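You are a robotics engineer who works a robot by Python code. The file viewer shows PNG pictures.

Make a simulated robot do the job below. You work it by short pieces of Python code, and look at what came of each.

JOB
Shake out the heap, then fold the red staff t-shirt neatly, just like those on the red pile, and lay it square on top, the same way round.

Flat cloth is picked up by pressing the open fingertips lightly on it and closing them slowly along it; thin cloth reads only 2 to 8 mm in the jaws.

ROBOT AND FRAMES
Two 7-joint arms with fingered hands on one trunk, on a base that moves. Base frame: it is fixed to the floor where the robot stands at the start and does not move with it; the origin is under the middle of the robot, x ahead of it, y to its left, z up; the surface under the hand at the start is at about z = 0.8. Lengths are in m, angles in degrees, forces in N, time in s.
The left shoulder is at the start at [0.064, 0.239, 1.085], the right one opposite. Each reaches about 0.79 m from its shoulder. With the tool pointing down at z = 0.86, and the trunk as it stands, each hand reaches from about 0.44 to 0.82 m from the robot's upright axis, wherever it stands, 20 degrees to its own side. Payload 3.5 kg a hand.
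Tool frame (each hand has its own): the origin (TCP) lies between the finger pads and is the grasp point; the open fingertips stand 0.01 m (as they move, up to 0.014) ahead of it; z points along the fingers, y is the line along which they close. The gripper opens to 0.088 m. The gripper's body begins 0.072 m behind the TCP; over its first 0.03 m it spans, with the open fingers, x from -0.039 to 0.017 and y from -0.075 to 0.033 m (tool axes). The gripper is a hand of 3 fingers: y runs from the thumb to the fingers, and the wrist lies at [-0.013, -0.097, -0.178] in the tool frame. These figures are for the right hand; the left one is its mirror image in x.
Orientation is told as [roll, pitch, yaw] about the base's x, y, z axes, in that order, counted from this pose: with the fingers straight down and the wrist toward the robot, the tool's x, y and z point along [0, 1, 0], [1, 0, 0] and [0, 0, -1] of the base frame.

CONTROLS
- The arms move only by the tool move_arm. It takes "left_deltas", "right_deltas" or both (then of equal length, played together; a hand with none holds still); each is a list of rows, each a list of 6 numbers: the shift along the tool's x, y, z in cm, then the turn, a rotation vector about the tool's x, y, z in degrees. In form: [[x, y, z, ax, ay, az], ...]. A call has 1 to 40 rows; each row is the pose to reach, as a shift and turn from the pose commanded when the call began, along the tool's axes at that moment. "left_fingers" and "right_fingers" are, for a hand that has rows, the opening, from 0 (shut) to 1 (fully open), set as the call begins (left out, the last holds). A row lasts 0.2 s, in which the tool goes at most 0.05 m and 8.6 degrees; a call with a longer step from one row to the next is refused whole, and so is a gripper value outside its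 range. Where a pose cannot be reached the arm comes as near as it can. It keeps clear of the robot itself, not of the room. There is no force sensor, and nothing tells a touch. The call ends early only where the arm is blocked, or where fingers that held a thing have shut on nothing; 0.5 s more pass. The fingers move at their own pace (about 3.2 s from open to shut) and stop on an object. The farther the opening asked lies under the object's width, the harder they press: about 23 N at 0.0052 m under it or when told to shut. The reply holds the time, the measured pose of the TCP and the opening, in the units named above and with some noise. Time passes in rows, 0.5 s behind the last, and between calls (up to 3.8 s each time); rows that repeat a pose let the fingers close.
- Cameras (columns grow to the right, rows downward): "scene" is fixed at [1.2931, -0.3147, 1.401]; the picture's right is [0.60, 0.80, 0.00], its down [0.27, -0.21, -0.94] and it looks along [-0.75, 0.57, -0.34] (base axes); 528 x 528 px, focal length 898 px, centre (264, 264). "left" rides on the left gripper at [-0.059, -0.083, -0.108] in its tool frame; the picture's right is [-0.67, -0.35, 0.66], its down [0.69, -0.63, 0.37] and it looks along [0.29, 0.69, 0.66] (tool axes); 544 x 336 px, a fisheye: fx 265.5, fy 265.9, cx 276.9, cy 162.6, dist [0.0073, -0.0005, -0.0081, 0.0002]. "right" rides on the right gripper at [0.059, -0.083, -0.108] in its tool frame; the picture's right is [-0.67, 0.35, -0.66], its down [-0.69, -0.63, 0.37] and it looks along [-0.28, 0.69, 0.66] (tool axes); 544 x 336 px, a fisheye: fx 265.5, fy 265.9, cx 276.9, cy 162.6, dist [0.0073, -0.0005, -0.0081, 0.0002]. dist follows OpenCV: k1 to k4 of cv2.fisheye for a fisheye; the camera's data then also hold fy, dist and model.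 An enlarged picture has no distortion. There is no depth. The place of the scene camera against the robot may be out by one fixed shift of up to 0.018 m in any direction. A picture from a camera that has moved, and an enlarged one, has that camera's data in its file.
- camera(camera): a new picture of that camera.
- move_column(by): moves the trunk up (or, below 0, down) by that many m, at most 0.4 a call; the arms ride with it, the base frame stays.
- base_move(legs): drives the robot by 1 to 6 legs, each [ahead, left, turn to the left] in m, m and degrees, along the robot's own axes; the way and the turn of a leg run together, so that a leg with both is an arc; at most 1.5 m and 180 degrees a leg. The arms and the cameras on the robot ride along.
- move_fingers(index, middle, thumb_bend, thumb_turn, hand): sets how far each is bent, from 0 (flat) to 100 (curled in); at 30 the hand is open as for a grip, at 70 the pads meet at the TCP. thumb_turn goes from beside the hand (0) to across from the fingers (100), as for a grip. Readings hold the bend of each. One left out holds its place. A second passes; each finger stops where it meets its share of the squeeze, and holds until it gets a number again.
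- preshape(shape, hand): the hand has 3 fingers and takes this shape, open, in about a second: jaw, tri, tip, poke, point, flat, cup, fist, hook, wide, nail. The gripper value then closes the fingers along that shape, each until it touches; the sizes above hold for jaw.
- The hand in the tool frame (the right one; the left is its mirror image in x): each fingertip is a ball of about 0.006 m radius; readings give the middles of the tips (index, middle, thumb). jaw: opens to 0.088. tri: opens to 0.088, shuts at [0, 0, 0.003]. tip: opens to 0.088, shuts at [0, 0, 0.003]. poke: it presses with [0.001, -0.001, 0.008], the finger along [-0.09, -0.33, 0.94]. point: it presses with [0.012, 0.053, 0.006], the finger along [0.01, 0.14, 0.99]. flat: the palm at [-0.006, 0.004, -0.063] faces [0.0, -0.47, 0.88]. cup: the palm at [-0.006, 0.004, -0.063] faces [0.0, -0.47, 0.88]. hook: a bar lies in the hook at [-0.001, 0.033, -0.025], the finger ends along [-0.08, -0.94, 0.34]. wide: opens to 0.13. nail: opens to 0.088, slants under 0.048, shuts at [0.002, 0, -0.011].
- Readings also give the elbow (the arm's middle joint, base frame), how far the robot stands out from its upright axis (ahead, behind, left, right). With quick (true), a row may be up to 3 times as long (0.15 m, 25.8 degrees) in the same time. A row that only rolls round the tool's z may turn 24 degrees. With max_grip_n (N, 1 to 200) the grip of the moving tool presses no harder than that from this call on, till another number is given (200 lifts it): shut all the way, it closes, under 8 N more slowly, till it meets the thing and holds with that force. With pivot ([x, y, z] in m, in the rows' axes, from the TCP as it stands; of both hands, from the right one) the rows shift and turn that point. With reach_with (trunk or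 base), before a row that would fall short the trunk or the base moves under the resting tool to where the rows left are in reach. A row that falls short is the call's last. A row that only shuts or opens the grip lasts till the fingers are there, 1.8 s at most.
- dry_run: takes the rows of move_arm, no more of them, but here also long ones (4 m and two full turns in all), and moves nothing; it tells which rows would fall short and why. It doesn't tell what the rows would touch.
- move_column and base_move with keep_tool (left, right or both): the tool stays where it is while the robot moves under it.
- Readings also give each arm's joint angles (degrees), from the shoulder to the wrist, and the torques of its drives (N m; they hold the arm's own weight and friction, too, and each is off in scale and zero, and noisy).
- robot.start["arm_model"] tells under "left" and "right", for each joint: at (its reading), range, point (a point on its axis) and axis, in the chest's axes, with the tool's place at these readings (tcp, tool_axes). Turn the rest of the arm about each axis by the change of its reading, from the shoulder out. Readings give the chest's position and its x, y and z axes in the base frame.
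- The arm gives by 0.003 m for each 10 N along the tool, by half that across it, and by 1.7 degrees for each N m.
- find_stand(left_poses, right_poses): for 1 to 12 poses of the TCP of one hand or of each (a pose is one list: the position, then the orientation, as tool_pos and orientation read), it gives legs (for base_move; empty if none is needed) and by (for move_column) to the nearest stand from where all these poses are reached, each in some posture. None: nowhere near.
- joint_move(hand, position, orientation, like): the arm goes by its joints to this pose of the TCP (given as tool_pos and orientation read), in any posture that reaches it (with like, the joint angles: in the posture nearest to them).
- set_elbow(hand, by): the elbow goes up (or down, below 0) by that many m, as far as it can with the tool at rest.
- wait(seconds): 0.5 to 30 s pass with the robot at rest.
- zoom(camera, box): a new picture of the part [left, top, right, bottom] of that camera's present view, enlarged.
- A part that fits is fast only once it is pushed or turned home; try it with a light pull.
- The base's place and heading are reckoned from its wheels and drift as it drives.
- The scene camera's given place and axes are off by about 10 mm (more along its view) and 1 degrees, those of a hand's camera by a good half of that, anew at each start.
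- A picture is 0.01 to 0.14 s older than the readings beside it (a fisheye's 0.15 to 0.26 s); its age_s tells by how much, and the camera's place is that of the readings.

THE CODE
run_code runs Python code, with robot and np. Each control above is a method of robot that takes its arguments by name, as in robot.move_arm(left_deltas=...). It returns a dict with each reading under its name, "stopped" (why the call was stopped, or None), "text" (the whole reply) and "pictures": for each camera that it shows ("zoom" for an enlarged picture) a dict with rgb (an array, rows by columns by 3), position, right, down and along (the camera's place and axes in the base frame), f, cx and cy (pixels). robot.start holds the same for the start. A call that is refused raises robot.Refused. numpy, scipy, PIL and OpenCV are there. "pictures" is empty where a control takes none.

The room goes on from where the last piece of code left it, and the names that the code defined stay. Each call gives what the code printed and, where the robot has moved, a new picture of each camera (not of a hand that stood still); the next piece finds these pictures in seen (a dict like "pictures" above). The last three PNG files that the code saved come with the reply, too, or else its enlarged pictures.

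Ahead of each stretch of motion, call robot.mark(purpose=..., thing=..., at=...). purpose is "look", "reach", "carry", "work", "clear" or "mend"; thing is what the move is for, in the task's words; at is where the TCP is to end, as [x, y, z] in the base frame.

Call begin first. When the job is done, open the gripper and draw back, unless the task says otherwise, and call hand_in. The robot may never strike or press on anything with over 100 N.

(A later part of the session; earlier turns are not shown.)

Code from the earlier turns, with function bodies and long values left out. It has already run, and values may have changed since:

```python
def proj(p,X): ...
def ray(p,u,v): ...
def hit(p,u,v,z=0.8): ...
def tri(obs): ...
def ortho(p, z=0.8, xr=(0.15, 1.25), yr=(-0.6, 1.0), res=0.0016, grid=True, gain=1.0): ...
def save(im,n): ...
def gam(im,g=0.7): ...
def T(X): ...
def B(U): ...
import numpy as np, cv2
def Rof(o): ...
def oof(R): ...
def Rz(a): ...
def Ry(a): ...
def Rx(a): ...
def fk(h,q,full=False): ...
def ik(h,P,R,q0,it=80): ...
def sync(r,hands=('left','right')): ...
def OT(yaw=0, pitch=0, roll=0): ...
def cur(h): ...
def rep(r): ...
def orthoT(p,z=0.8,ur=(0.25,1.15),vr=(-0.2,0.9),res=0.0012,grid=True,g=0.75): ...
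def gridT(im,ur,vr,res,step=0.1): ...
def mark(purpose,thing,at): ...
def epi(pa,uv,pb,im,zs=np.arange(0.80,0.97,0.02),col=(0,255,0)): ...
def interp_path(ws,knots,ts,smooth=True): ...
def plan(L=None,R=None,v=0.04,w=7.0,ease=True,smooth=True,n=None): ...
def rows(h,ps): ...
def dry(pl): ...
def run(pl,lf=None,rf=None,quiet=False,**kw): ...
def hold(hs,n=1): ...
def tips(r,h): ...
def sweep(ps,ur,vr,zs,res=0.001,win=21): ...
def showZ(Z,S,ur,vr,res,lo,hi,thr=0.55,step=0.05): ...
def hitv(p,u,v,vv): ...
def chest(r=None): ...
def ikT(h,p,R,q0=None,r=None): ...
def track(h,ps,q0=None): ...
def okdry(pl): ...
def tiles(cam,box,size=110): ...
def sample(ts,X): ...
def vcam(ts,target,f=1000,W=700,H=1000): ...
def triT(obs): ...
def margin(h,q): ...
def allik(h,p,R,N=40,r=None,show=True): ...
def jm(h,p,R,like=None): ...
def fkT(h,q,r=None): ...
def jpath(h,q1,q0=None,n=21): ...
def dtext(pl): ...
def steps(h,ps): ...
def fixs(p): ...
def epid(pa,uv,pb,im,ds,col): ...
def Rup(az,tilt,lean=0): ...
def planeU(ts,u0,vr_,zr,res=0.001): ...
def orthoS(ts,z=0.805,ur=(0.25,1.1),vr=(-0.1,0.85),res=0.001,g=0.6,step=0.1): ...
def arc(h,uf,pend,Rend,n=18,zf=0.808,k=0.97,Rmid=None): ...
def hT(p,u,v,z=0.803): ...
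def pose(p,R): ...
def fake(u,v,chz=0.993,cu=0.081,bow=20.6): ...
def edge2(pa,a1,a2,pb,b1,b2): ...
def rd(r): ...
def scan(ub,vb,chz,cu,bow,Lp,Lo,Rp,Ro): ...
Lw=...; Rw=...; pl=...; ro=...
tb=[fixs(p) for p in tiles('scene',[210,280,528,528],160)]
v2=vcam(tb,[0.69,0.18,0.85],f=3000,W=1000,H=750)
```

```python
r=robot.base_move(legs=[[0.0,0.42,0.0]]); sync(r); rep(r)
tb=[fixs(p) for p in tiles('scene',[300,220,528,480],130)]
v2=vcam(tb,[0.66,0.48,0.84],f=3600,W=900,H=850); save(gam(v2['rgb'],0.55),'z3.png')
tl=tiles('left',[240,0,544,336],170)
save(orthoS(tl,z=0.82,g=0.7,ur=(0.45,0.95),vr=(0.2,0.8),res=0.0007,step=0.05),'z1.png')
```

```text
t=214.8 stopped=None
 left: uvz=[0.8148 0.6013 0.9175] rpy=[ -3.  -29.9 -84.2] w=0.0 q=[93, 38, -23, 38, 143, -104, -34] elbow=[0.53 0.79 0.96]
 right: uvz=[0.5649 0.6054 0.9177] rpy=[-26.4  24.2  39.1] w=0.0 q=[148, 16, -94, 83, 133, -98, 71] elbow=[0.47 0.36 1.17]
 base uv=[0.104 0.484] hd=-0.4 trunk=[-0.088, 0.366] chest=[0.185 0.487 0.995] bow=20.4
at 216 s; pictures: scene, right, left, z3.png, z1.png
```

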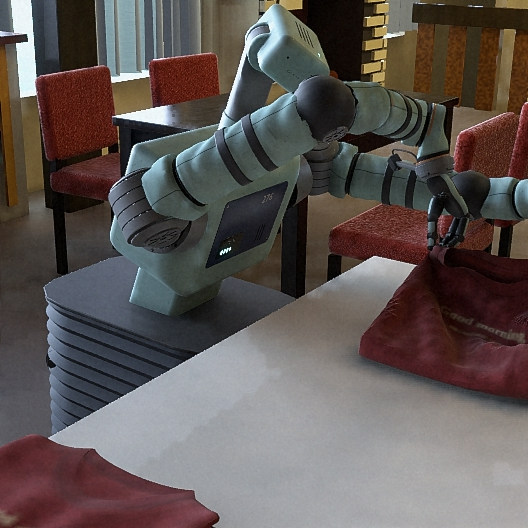

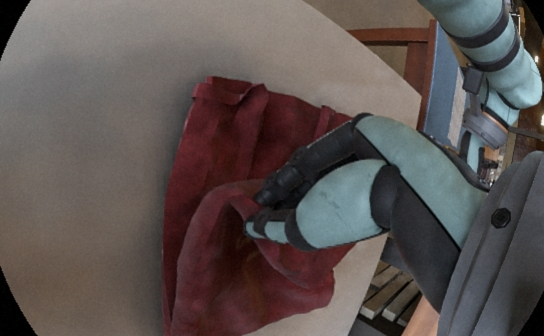

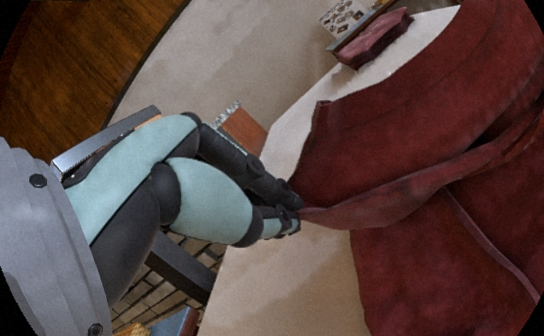

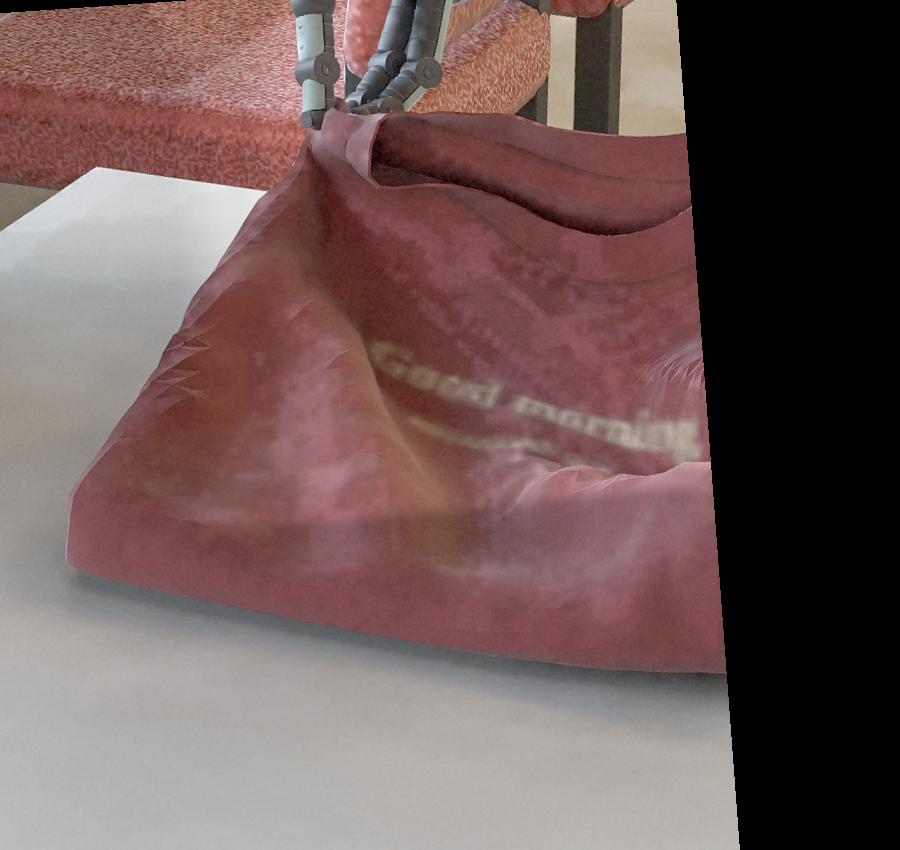

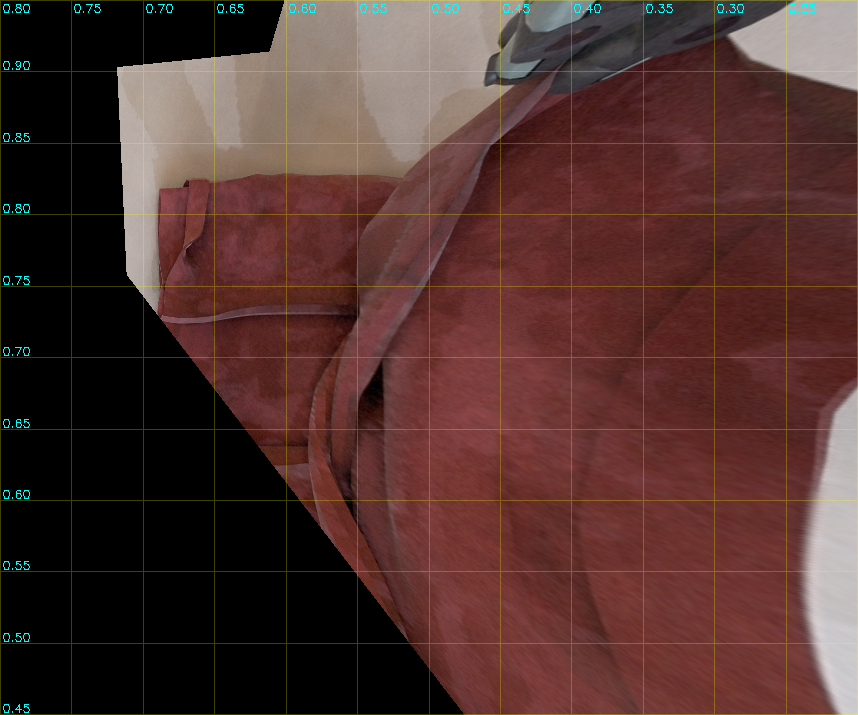

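```python
for uv in [(66,555),(250,600),(450,640),(720,668)]: print(uv,hT(v2,*uv,0.806))
for ro,lo in [((-35,45),(-30,-85)),((-35,70),(-35,-95)),((-30,80),(-35,-100)),((-40,55),(-40,-95))]:
    Lw=[([0.815,0.655,0.885],Rx(-32)@OT(-88,0,0)),([0.813,0.683,0.842],Rx(lo[0])@OT(lo[1],0,0))]
    Rw=[([0.563,0.648,0.885],Rx(-35)@OT((45+ro[1])/2,0,0)),([0.563,0.673,0.842],Rx(ro[0])@OT(ro[1],0,0))]
    pl=plan(L=Lw,R=Rw,v=0.012,w=4)
    print(ro,lo,dtext(pl)['text'][:260].replace('\n',' '))
```

```text
(66, 555) [0.5398 0.3846 0.806 ]
(250, 600) [0.621  0.3745 0.806 ]
(450, 640) [0.702  0.3706 0.806 ]
(720, 668) [0.8    0.3847 0.806 ]
(-35, 45) (-30, -85) right hand would fall short: row 6, 7, 8, 9, 10, 11, 12 (row 6: the arm would meet the robot's body; short by 0.01 m and 0.0 degrees; no clear posture reaches the last pose from here; it does with the base 0.071 m ahead and 0.071 to the left; it does with the 
(-35, 70) (-35, -95) left hand would fall short: row 8, 9, 10, 11, 12 (row 8: the arm is stretched; short by 0.01 m and 1.0 degrees; the last pose is in reach with the trunk moved by -0.05 m; with reach_with the robot looks for a place from which the rows are in reach) right hand 
(-30, 80) (-35, -100) left hand would fall short: row 8, 9, 10, 11, 12 (row 8: the arm is stretched; short by 0.012 m and 3.0 degrees; the last pose is in reach with the trunk moved by -0.05 m; with reach_with the robot looks for a place from which the rows are in reach) left finge
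(-40, 55) (-40, -95) left hand would fall short: row 8, 9, 10, 11, 12 (row 8: the arm is stretched; short by 0.01 m and 2.0 degrees; the last pose is in reach with the trunk moved by -0.05 m; with reach_with the robot looks for a place from which the rows are in reach) right hand
at 216 s; pictures: scene
```

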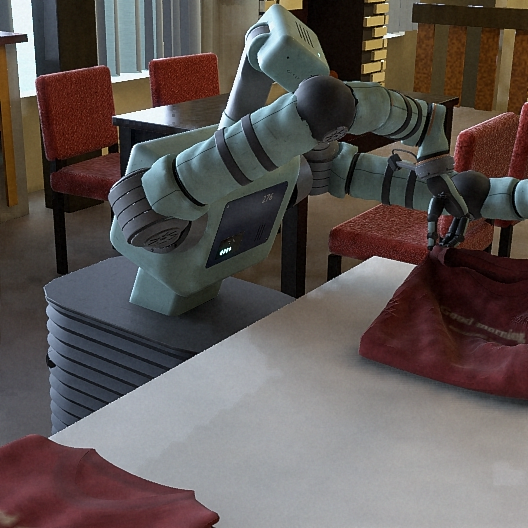

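```python
r=robot.base_move(legs=[[0.012,0.16,0.0]],keep_tool='both'); sync(r); rep(r)
for ro,lo in [((-35,45),(-30,-85)),((-45,50),(-35,-95)),((-55,40),(-38,-95)),((-45,70),(-38,-100))]:
    Lw=[([0.815,0.652,0.885],Rx(-32)@OT(-88,0,0)),([0.813,0.683,0.842],Rx(lo[0])@OT(lo[1],0,0))]
    Rw=[([0.563,0.646,0.885],Rx((ro[0]-35)/2)@OT((45+ro[1])/2,0,0)),([0.563,0.673,0.842],Rx(ro[0])@OT(ro[1],0,0))]
    pl=plan(L=Lw,R=Rw,v=0.012,w=4)
    ext={'left':pl['left']+[(np.array([0.813,0.735,0.842]),pl['left'][-1][1])],'right':pl['right']+[(np.array([0.563,0.725,0.842]),pl['right'][-1][1])]}
    print(ro,lo,dtext(ext)['text'][:200].replace('\n',' '))
```

```text
t=220.0 stopped=None
 left: uvz=[0.8148 0.5962 0.9177] rpy=[ -3.  -29.8 -84.6] w=0.0 q=[96, 24, -27, 43, 128, -86, -32] elbow=[0.56 0.88 0.95]
 right: uvz=[0.5654 0.6018 0.9179] rpy=[-26.4  24.1  38.7] w=0.0 q=[147, 46, -97, 118, 126, -93, 74] elbow=[0.48 0.37 1.2 ]
 base uv=[0.117 0.648] hd=-0.9 trunk=[-0.089, 0.366] chest=[0.198 0.646 0.995] bow=20.4
(-35, 45) (-30, -85) every row is in reach left fingertips at the last pose, as now bent (base frame): [[0.525, 0.954, 0.84], [0.535, 0.966, 0.838], [0.529, 0.963, 0.837]] right fingertips at the last pose, as now bent (b
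(-45, 50) (-35, -95) every row is in reach left fingertips at the last pose, as now bent (base frame): [[0.525, 0.954, 0.84], [0.536, 0.965, 0.839], [0.53, 0.962, 0.837]] right fingertips at the last pose, as now bent (ba
(-55, 40) (-38, -95) every row is in reach left fingertips at the last pose, as now bent (base frame): [[0.525, 0.954, 0.84], [0.536, 0.965, 0.839], [0.53, 0.962, 0.837]] right fingertips at the last pose, as now bent (ba
(-45, 70) (-38, -100) every row is in reach left fingertips at the last pose, as now bent (base frame): [[0.524, 0.955, 0.84], [0.537, 0.965, 0.839], [0.53, 0.962, 0.837]] right fingertips at the last pose, as now bent (ba
at 220 s; pictures: scene, left
```

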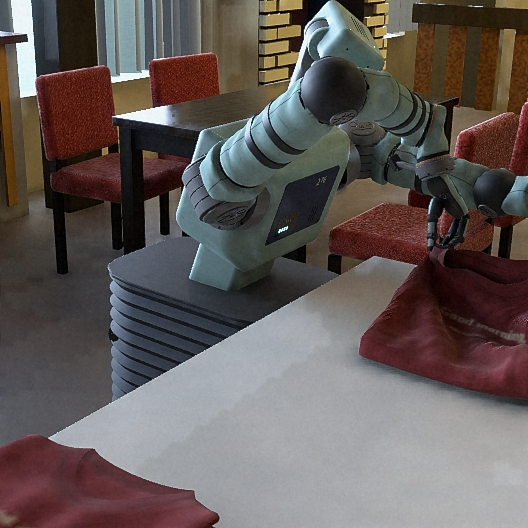

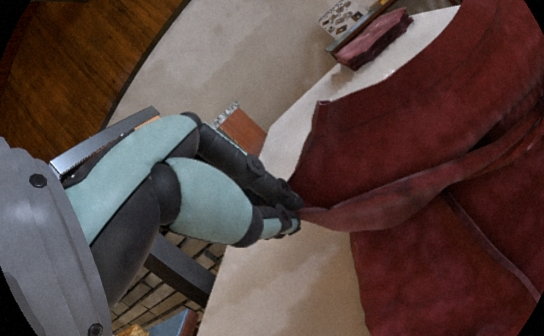

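```python
GL=Rx(-38)@OT(-95,0,0); GR=Rx(-55)@OT(40,0,0)
Lw=[([0.815,0.650,0.885],Rx(-34)@OT(-90,0,0)),([0.813,0.682,0.842],GL)]
Rw=[([0.563,0.646,0.885],Rx(-45)@OT(42,0,0)),([0.563,0.672,0.842],GR)]
pl=plan(L=Lw,R=Rw,v=0.012,w=4)
if okdry(pl):
    r=run(pl)
    tb=[fixs(p) for p in tiles('scene',[330,220,528,440],110)]
    v2=vcam(tb,[0.64,0.55,0.83],f=4200,W=850,H=850); save(gam(v2['rgb'],0.55),'z3.png')
    for uv in [(360,352),(450,383),(520,398)]: print(hT(fixs(r['pictures']['scene']),*uv,0.806))
```

```text
t=226.5 stopped=None
 left: uvz=[0.8135 0.6827 0.841 ] rpy=[  3.9 -38.1 -96.4] w=0.0 q=[86, 26, -16, 37, 140, -101, -51] elbow=[0.55 0.91 0.91]
 right: uvz=[0.5631 0.6725 0.842 ] rpy=[-47.7  31.8  25.8] w=0.0 q=[148, 12, -108, 96, 133, -102, 81] elbow=[0.48 0.54 1.16]
 base uv=[0.117 0.648] hd=-0.9 trunk=[-0.089, 0.366] chest=[0.198 0.646 0.995] bow=20.4
Traceback (most recent call last):
  File "code107", line 10, in <module>
    for uv in [(360,352),(450,383),(520,398)]: print(hT(fixs(r['pictures']['scene']),*uv,0.806))
                                                             ~~~~~~~~~~~~~^^^^^^^^^
KeyError: 'scene'
at 227 s; pictures: scene, right, left, z3.png
```

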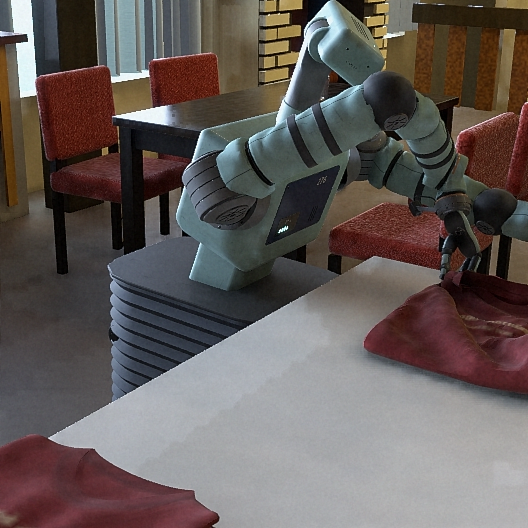

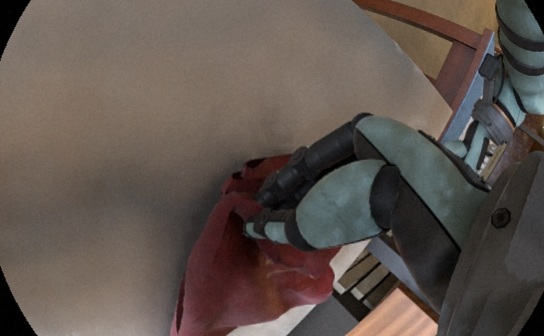

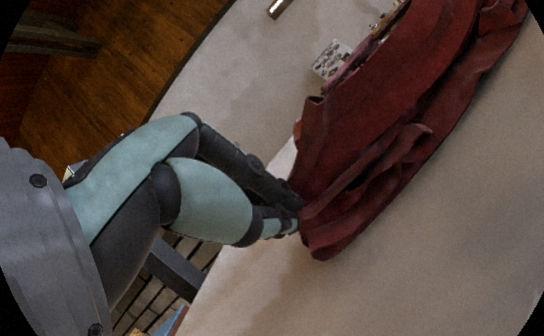

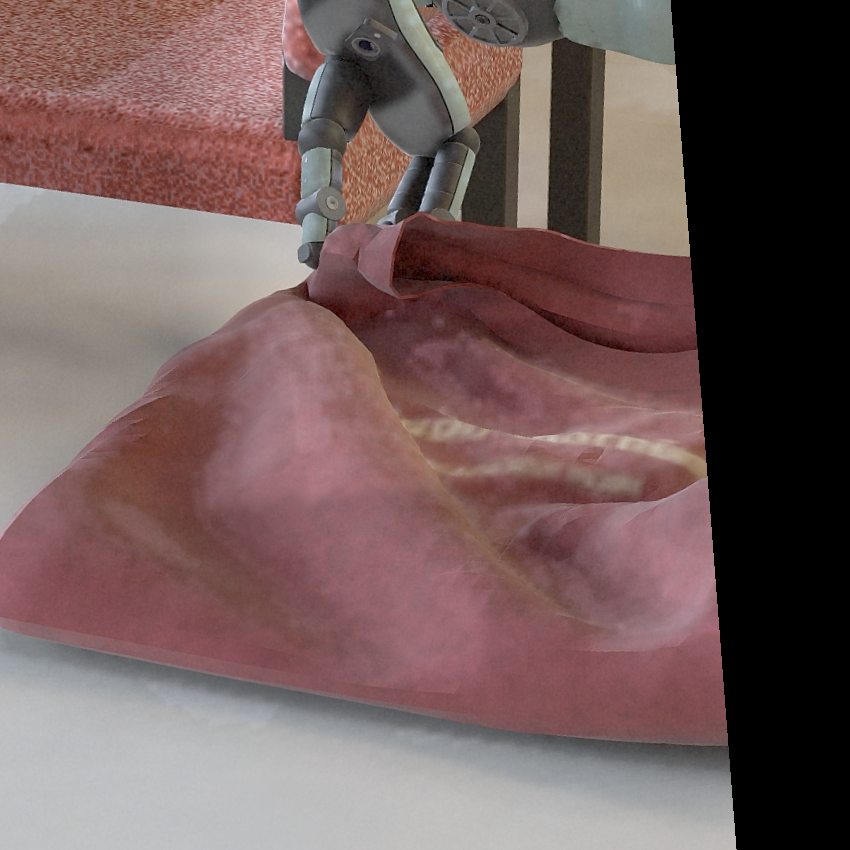

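```python
for uv in [(0,622),(300,690),(520,732),(720,744)]: print(hT(v2,*uv,0.806))
tl=tiles('left',[260,0,544,280],145)
v3=vcam(tl,[0.70,0.67,0.84],f=560,W=1000,H=560); save(gam(v3['rgb'],0.6),'z1.png')
ta=tiles('right',[160,130,360,336],105)
v1=vcam(ta,[0.59,0.65,0.835],f=900,W=800,H=600); save(gam(v1['rgb'],0.6),'z2.png')
```

```text
[0.5483 0.3979 0.806 ]
[0.6595 0.3864 0.806 ]
[0.7346 0.3836 0.806 ]
[0.7952 0.3978 0.806 ]
at 231 s; pictures: z1.png, z2.png
```

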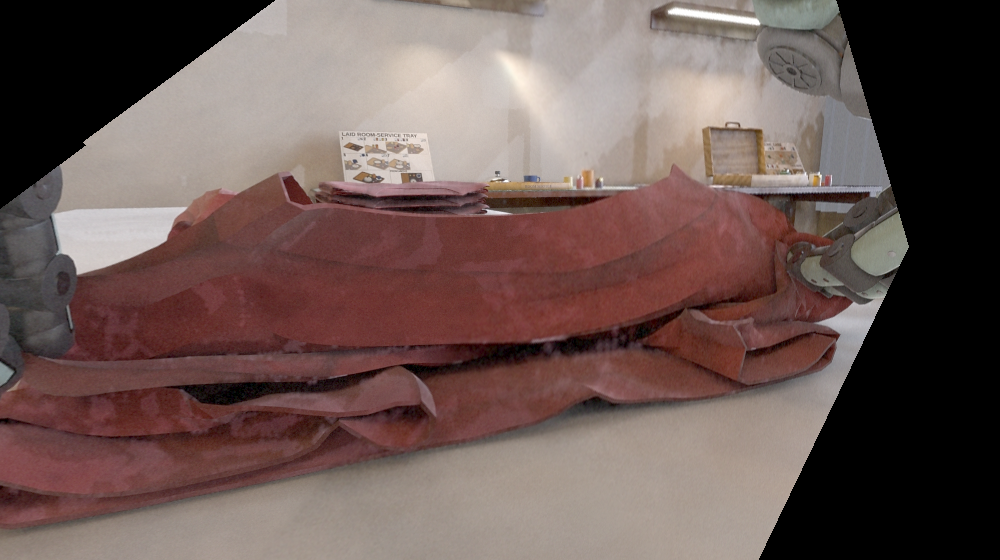

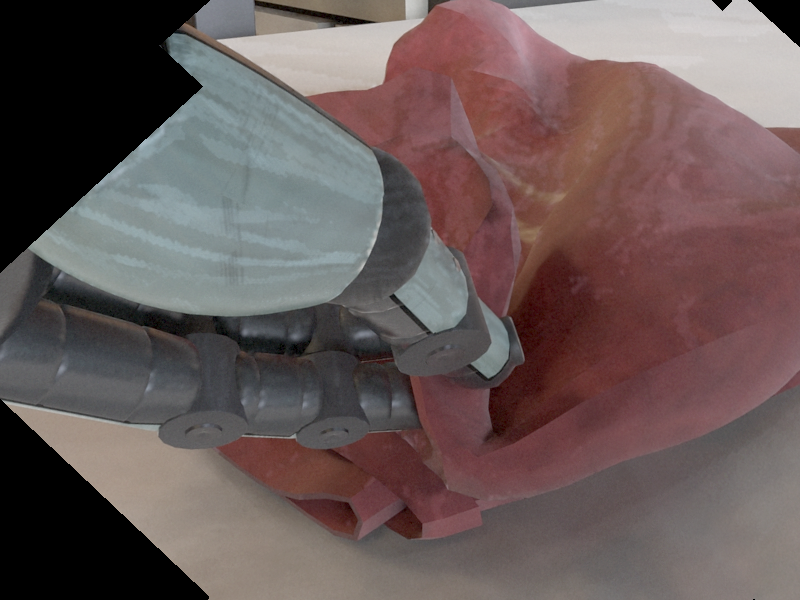

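```python
mark('mend','the sleeves inside the fold of the red staff t-shirt',[0.563,0.50,1.07])
def lid(a,rad,hv=0.40,hz=0.82): return hv+rad*np.cos(np.radians(a)),hz+rad*np.sin(np.radians(a))
Lw=[];Rw=[]
for a,rl,rr_,yr in [(25,-30,-45,45),(48,-20,-30,52),(68,-12,-18,58)]:
    vl,zl=lid(a,0.280); vr2,zr=lid(a,0.272)
    Lw.append(([0.813,vl,zl],Rx(rl)@OT(-85,0,0))); Rw.append(([0.563,vr2,zr],Rx(rr_)@OT(yr,0,0)))
pl=plan(L=Lw,R=Rw,v=0.025,w=5)
if okdry(pl):
    r=run(pl)
    tl=tiles('left',[240,60,544,336],150)
    v3=vcam(tl,[0.69,0.44,0.92],f=900,W=850,H=900); save(gam(v3['rgb'],0.55),'z1.png')
    tb=[fixs(p) for p in tiles('scene',[330,130,528,440],110)]
    v2=vcam(tb,[0.64,0.47,0.92],f=3000,W=700,H=950); save(gam(v2['rgb'],0.55),'z3.png')
```

```text
DRY 15 left hand would fall short: row 10, 11, 12, 13, 14, 15 (row 10: the arm is stretched; short by 0.008 m and 1.0 degrees; no clear posture reaches the last pose from here; it does with the base 0.2 m ahead and 0.0 to the left; with reach_with the robot looks for a place from which the rows are in reach)
left fingertips at the last pose, as now bent (base frame): [[0.6, 0.737, 1.076], [0.61, 0.749, 1.077], [0.603, 0.746, 1.075]]
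right fingertips at the last pose, as now bent (base frame): [[0.364, 0.663, 1.067], [0.378, 0.66, 1.068], [0.366, 0.65, 1.07]]
at 232 s; pictures: scene
```

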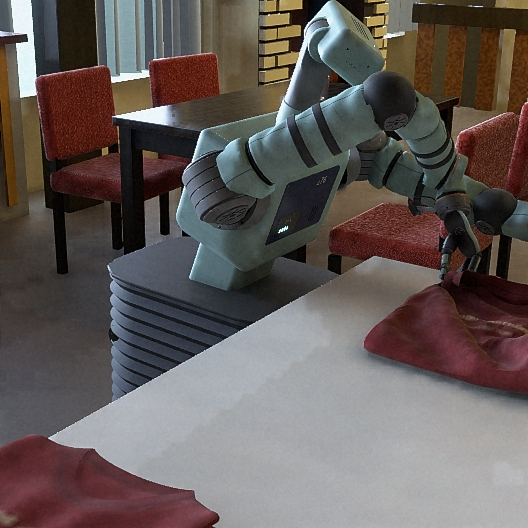

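```python
ok=False
for amax,yl,rl_,pl_ in [(62,-65,-22,-15),(55,-65,-25,-15),(55,-55,-25,-20),(48,-60,-25,-15)]:
    Lw=[];Rw=[]
    for f_,rr_,yr in [(0.4,-45,45),(0.75,-30,52),(1.0,-20,58)]:
        a=amax*f_; vl,zl=lid(a,0.280); vr2,zr=lid(a,0.272)
        Lw.append(([0.813,vl,zl],Ry(pl_*f_)@Rx(-38+(rl_+38)*f_)@OT(-95+(yl+95)*f_,0,0))); Rw.append(([0.563,vr2,zr],Rx(rr_)@OT(yr,0,0)))
    pl=plan(L=Lw,R=Rw,v=0.025,w=5)
    if okdry(pl): ok=True; break
print(amax,yl,ok)
if ok:
    r=run(pl)
    tl=tiles('left',[240,60,544,336],150)
    v3=vcam(tl,[0.69,0.46,0.92],f=900,W=850,H=900); save(gam(v3['rgb'],0.55),'z1.png')
    tb=[fixs(p) for p in tiles('scene',[330,130,528,440],110)]
    v2=vcam(tb,[0.64,0.47,0.92],f=3000,W=700,H=950); save(gam(v2['rgb'],0.55),'z3.png')
```

```text
62 -65 True
t=239.7 stopped=None
 left: uvz=[0.8133 0.5322 1.0668] rpy=[  5.6 -25.9 -69.2] w=0.0 q=[114, 24, -36, 52, 105, -72, -2] elbow=[0.56 0.85 1.05]
 right: uvz=[0.5632 0.528  1.0597] rpy=[-10.9  17.   56.5] w=0.0 q=[148, 72, -82, 112, 149, -100, 43] elbow=[0.42 0.24 1.19]
 base uv=[0.117 0.648] hd=-0.9 trunk=[-0.089, 0.366] chest=[0.198 0.645 0.995] bow=20.4
at 241 s; pictures: scene, right, left, z1.png, z3.png
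```

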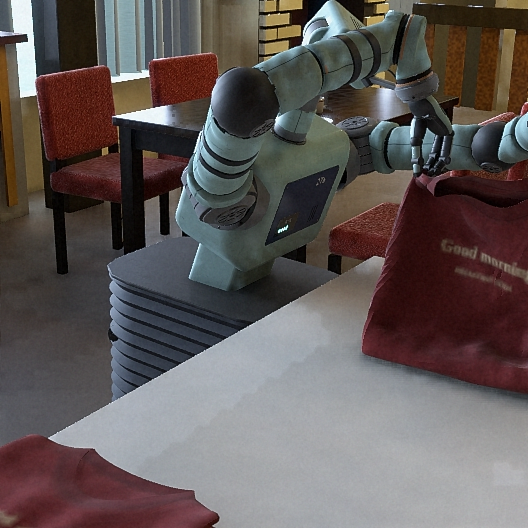

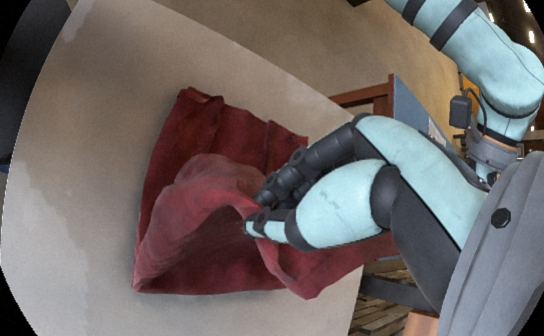

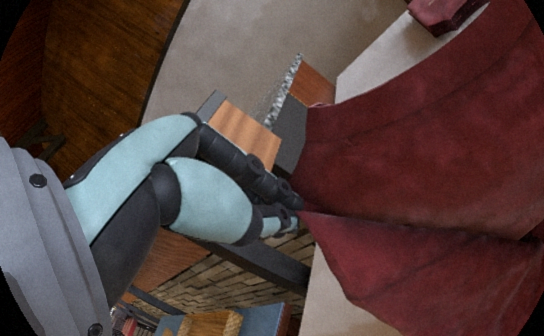

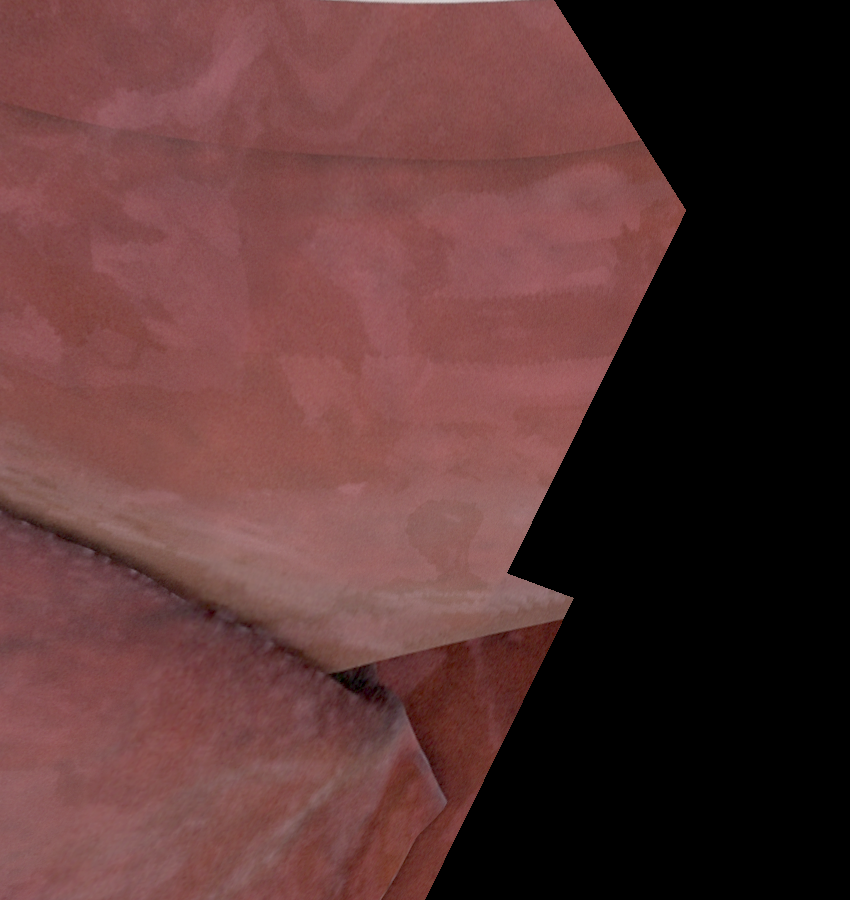

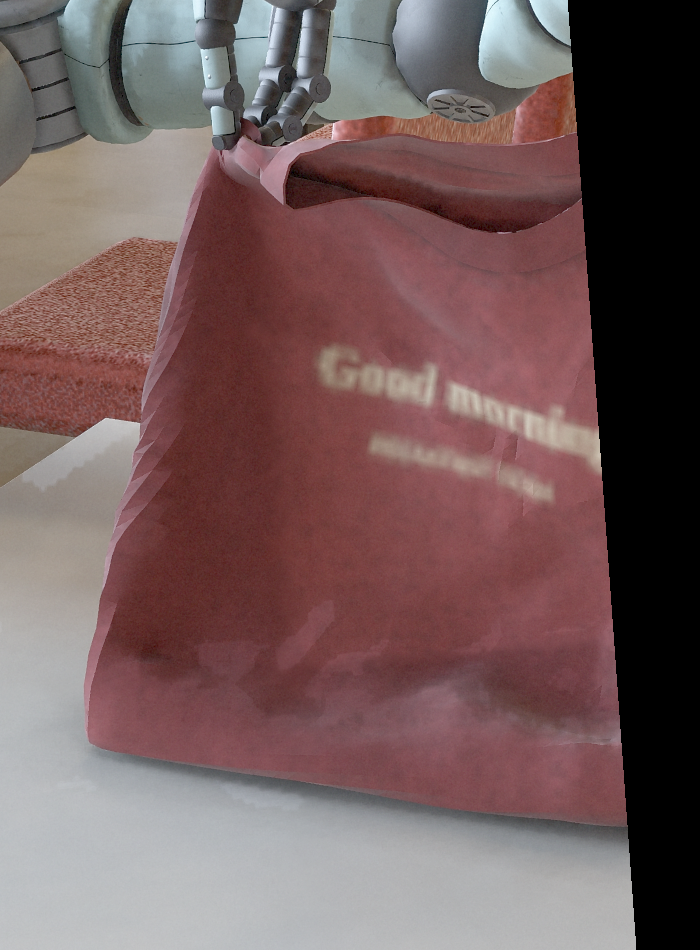

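```python
za=robot.zoom(camera='left',box=[300,130,544,336])['pictures']['zoom']; save(gam(za['rgb'],0.6),'z1.png')
ta=tiles('right',[110,70,350,320],125)
v1=vcam(ta,[0.63,0.50,0.88],f=1000,W=900,H=900); save(gam(v1['rgb'],0.6),'z2.png')
tb=[fixs(p) for p in tiles('scene',[350,310,528,410],90)]
v2=vcam(tb,[0.68,0.42,0.84],f=5500,W=1050,H=600); save(gam(v2['rgb'],0.55),'z3.png')
```

```text
at 241 s; pictures: z1.png, z2.png, z3.png
```

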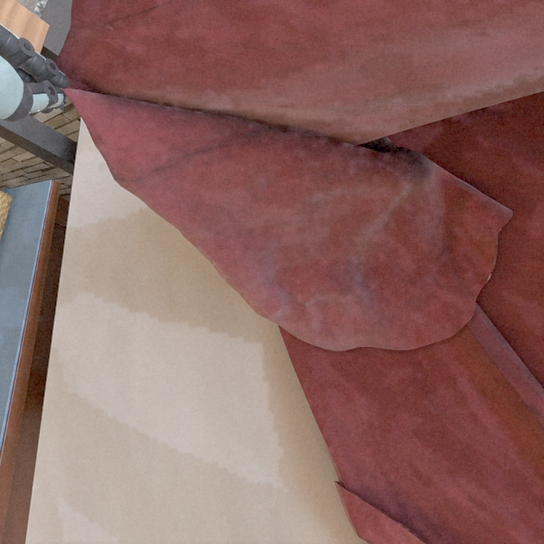

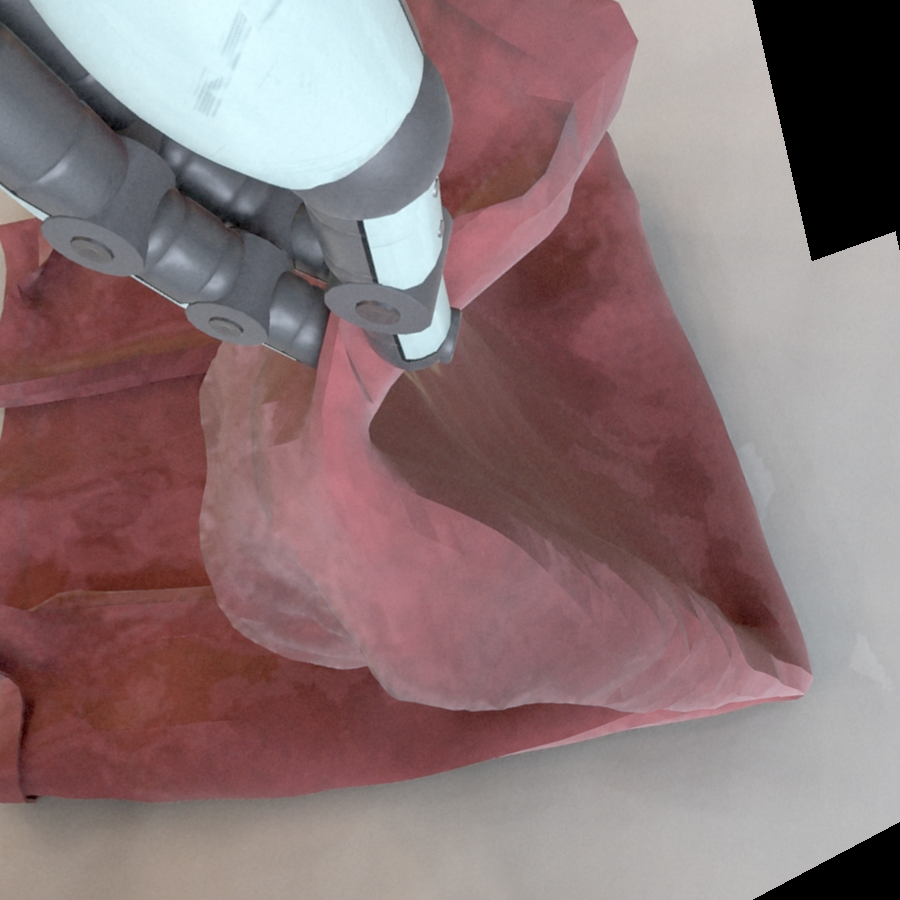

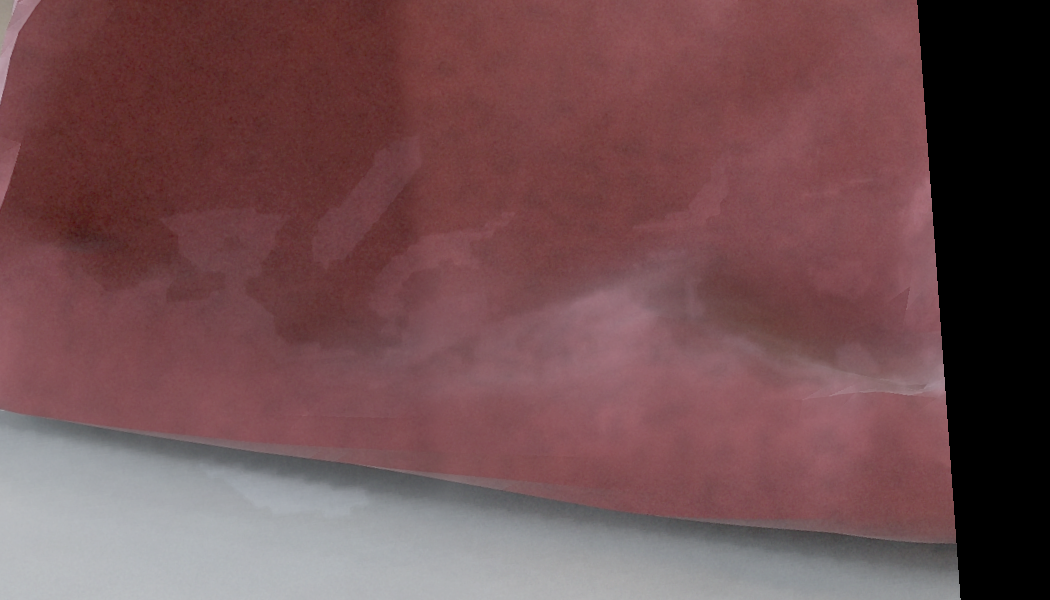

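```python
import inspect
from PIL import Image
ims=[robot.camera(camera=c)['pictures'][c]['rgb'] for c in ['scene','left','right']]
for i,im in enumerate(ims):
    Image.fromarray(im).resize((im.shape[1]*2,im.shape[0]*2),Image.BICUBIC).save(f'z{i+1}.png')
```

```text
at 241 s; pictures: z1.png, z2.png, z3.png
```

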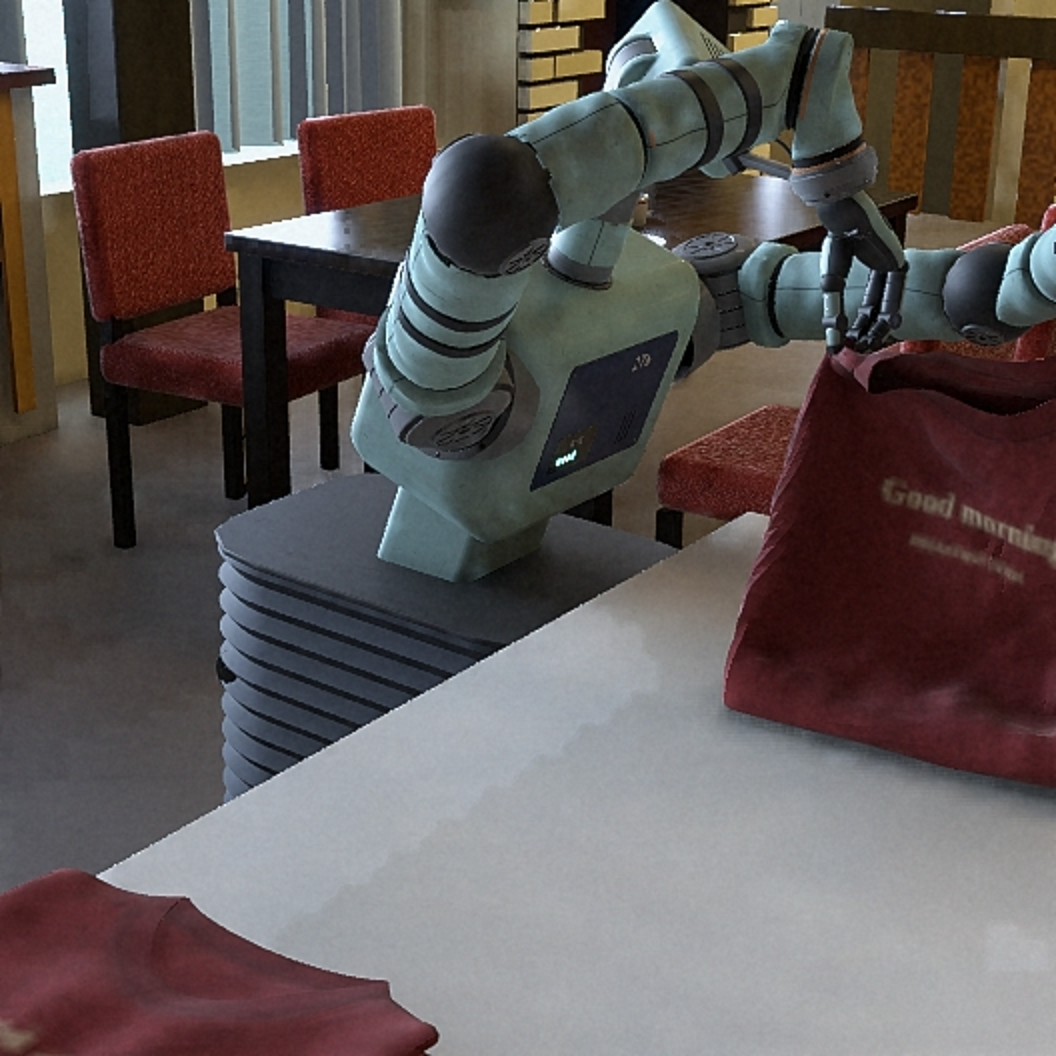

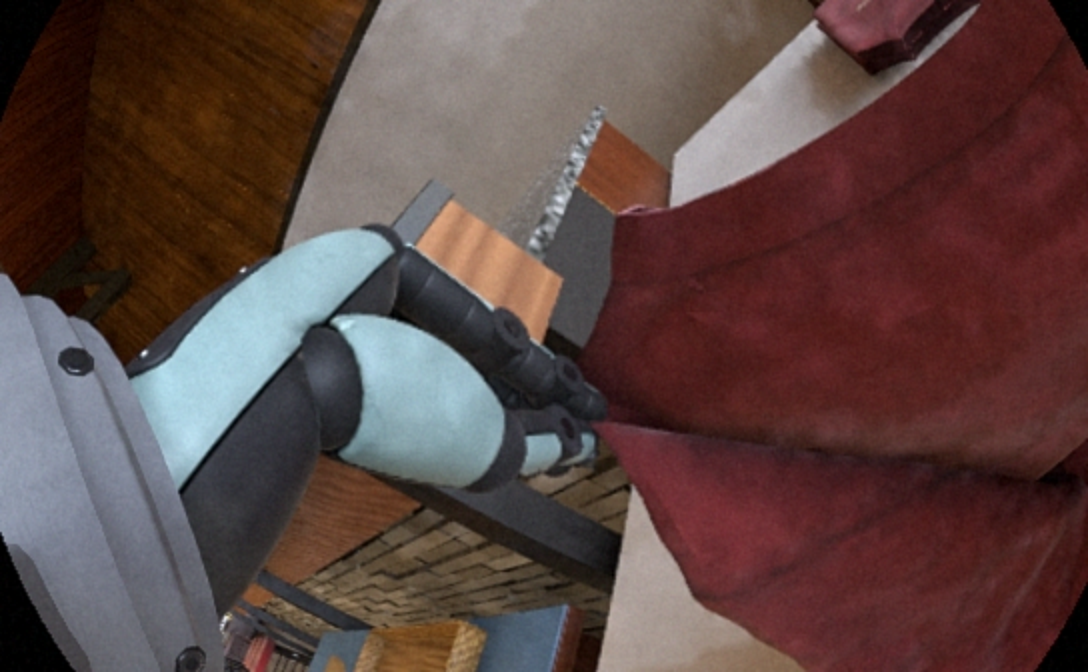

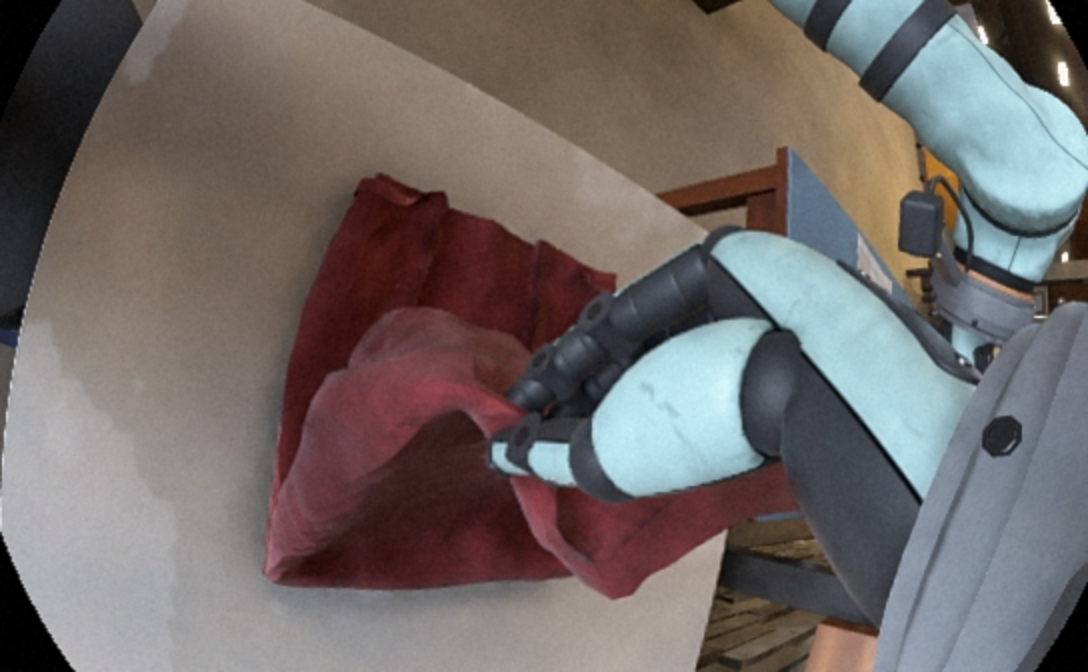

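```python
tl=tiles('left',[180,0,544,336],130); tr=tiles('right',[60,40,440,336],130)
print(T(tl[0]['position']),T(tr[0]['position']))
a=vcam(tl,(0.70,0.53,0.88),f=420,W=1000,H=1000); b=vcam(tr,(0.68,0.53,0.88),f=600,W=1000,H=1000)
save(gam(a['rgb'],0.6),'z1.png'); save(gam(b['rgb'],0.6),'z2.png')
ts=tiles('scene',[330,140,528,420],100)
c=vcam(ts,(0.68,0.45,0.92),f=2600,W=1000,H=1000); save(gam(c['rgb'],0.6),'z3.png')
```

```text
[0.70623336 0.61878521 1.1224    ] [0.46903761 0.52764304 1.1751    ]
at 241 s; pictures: z1.png, z2.png, z3.png
```

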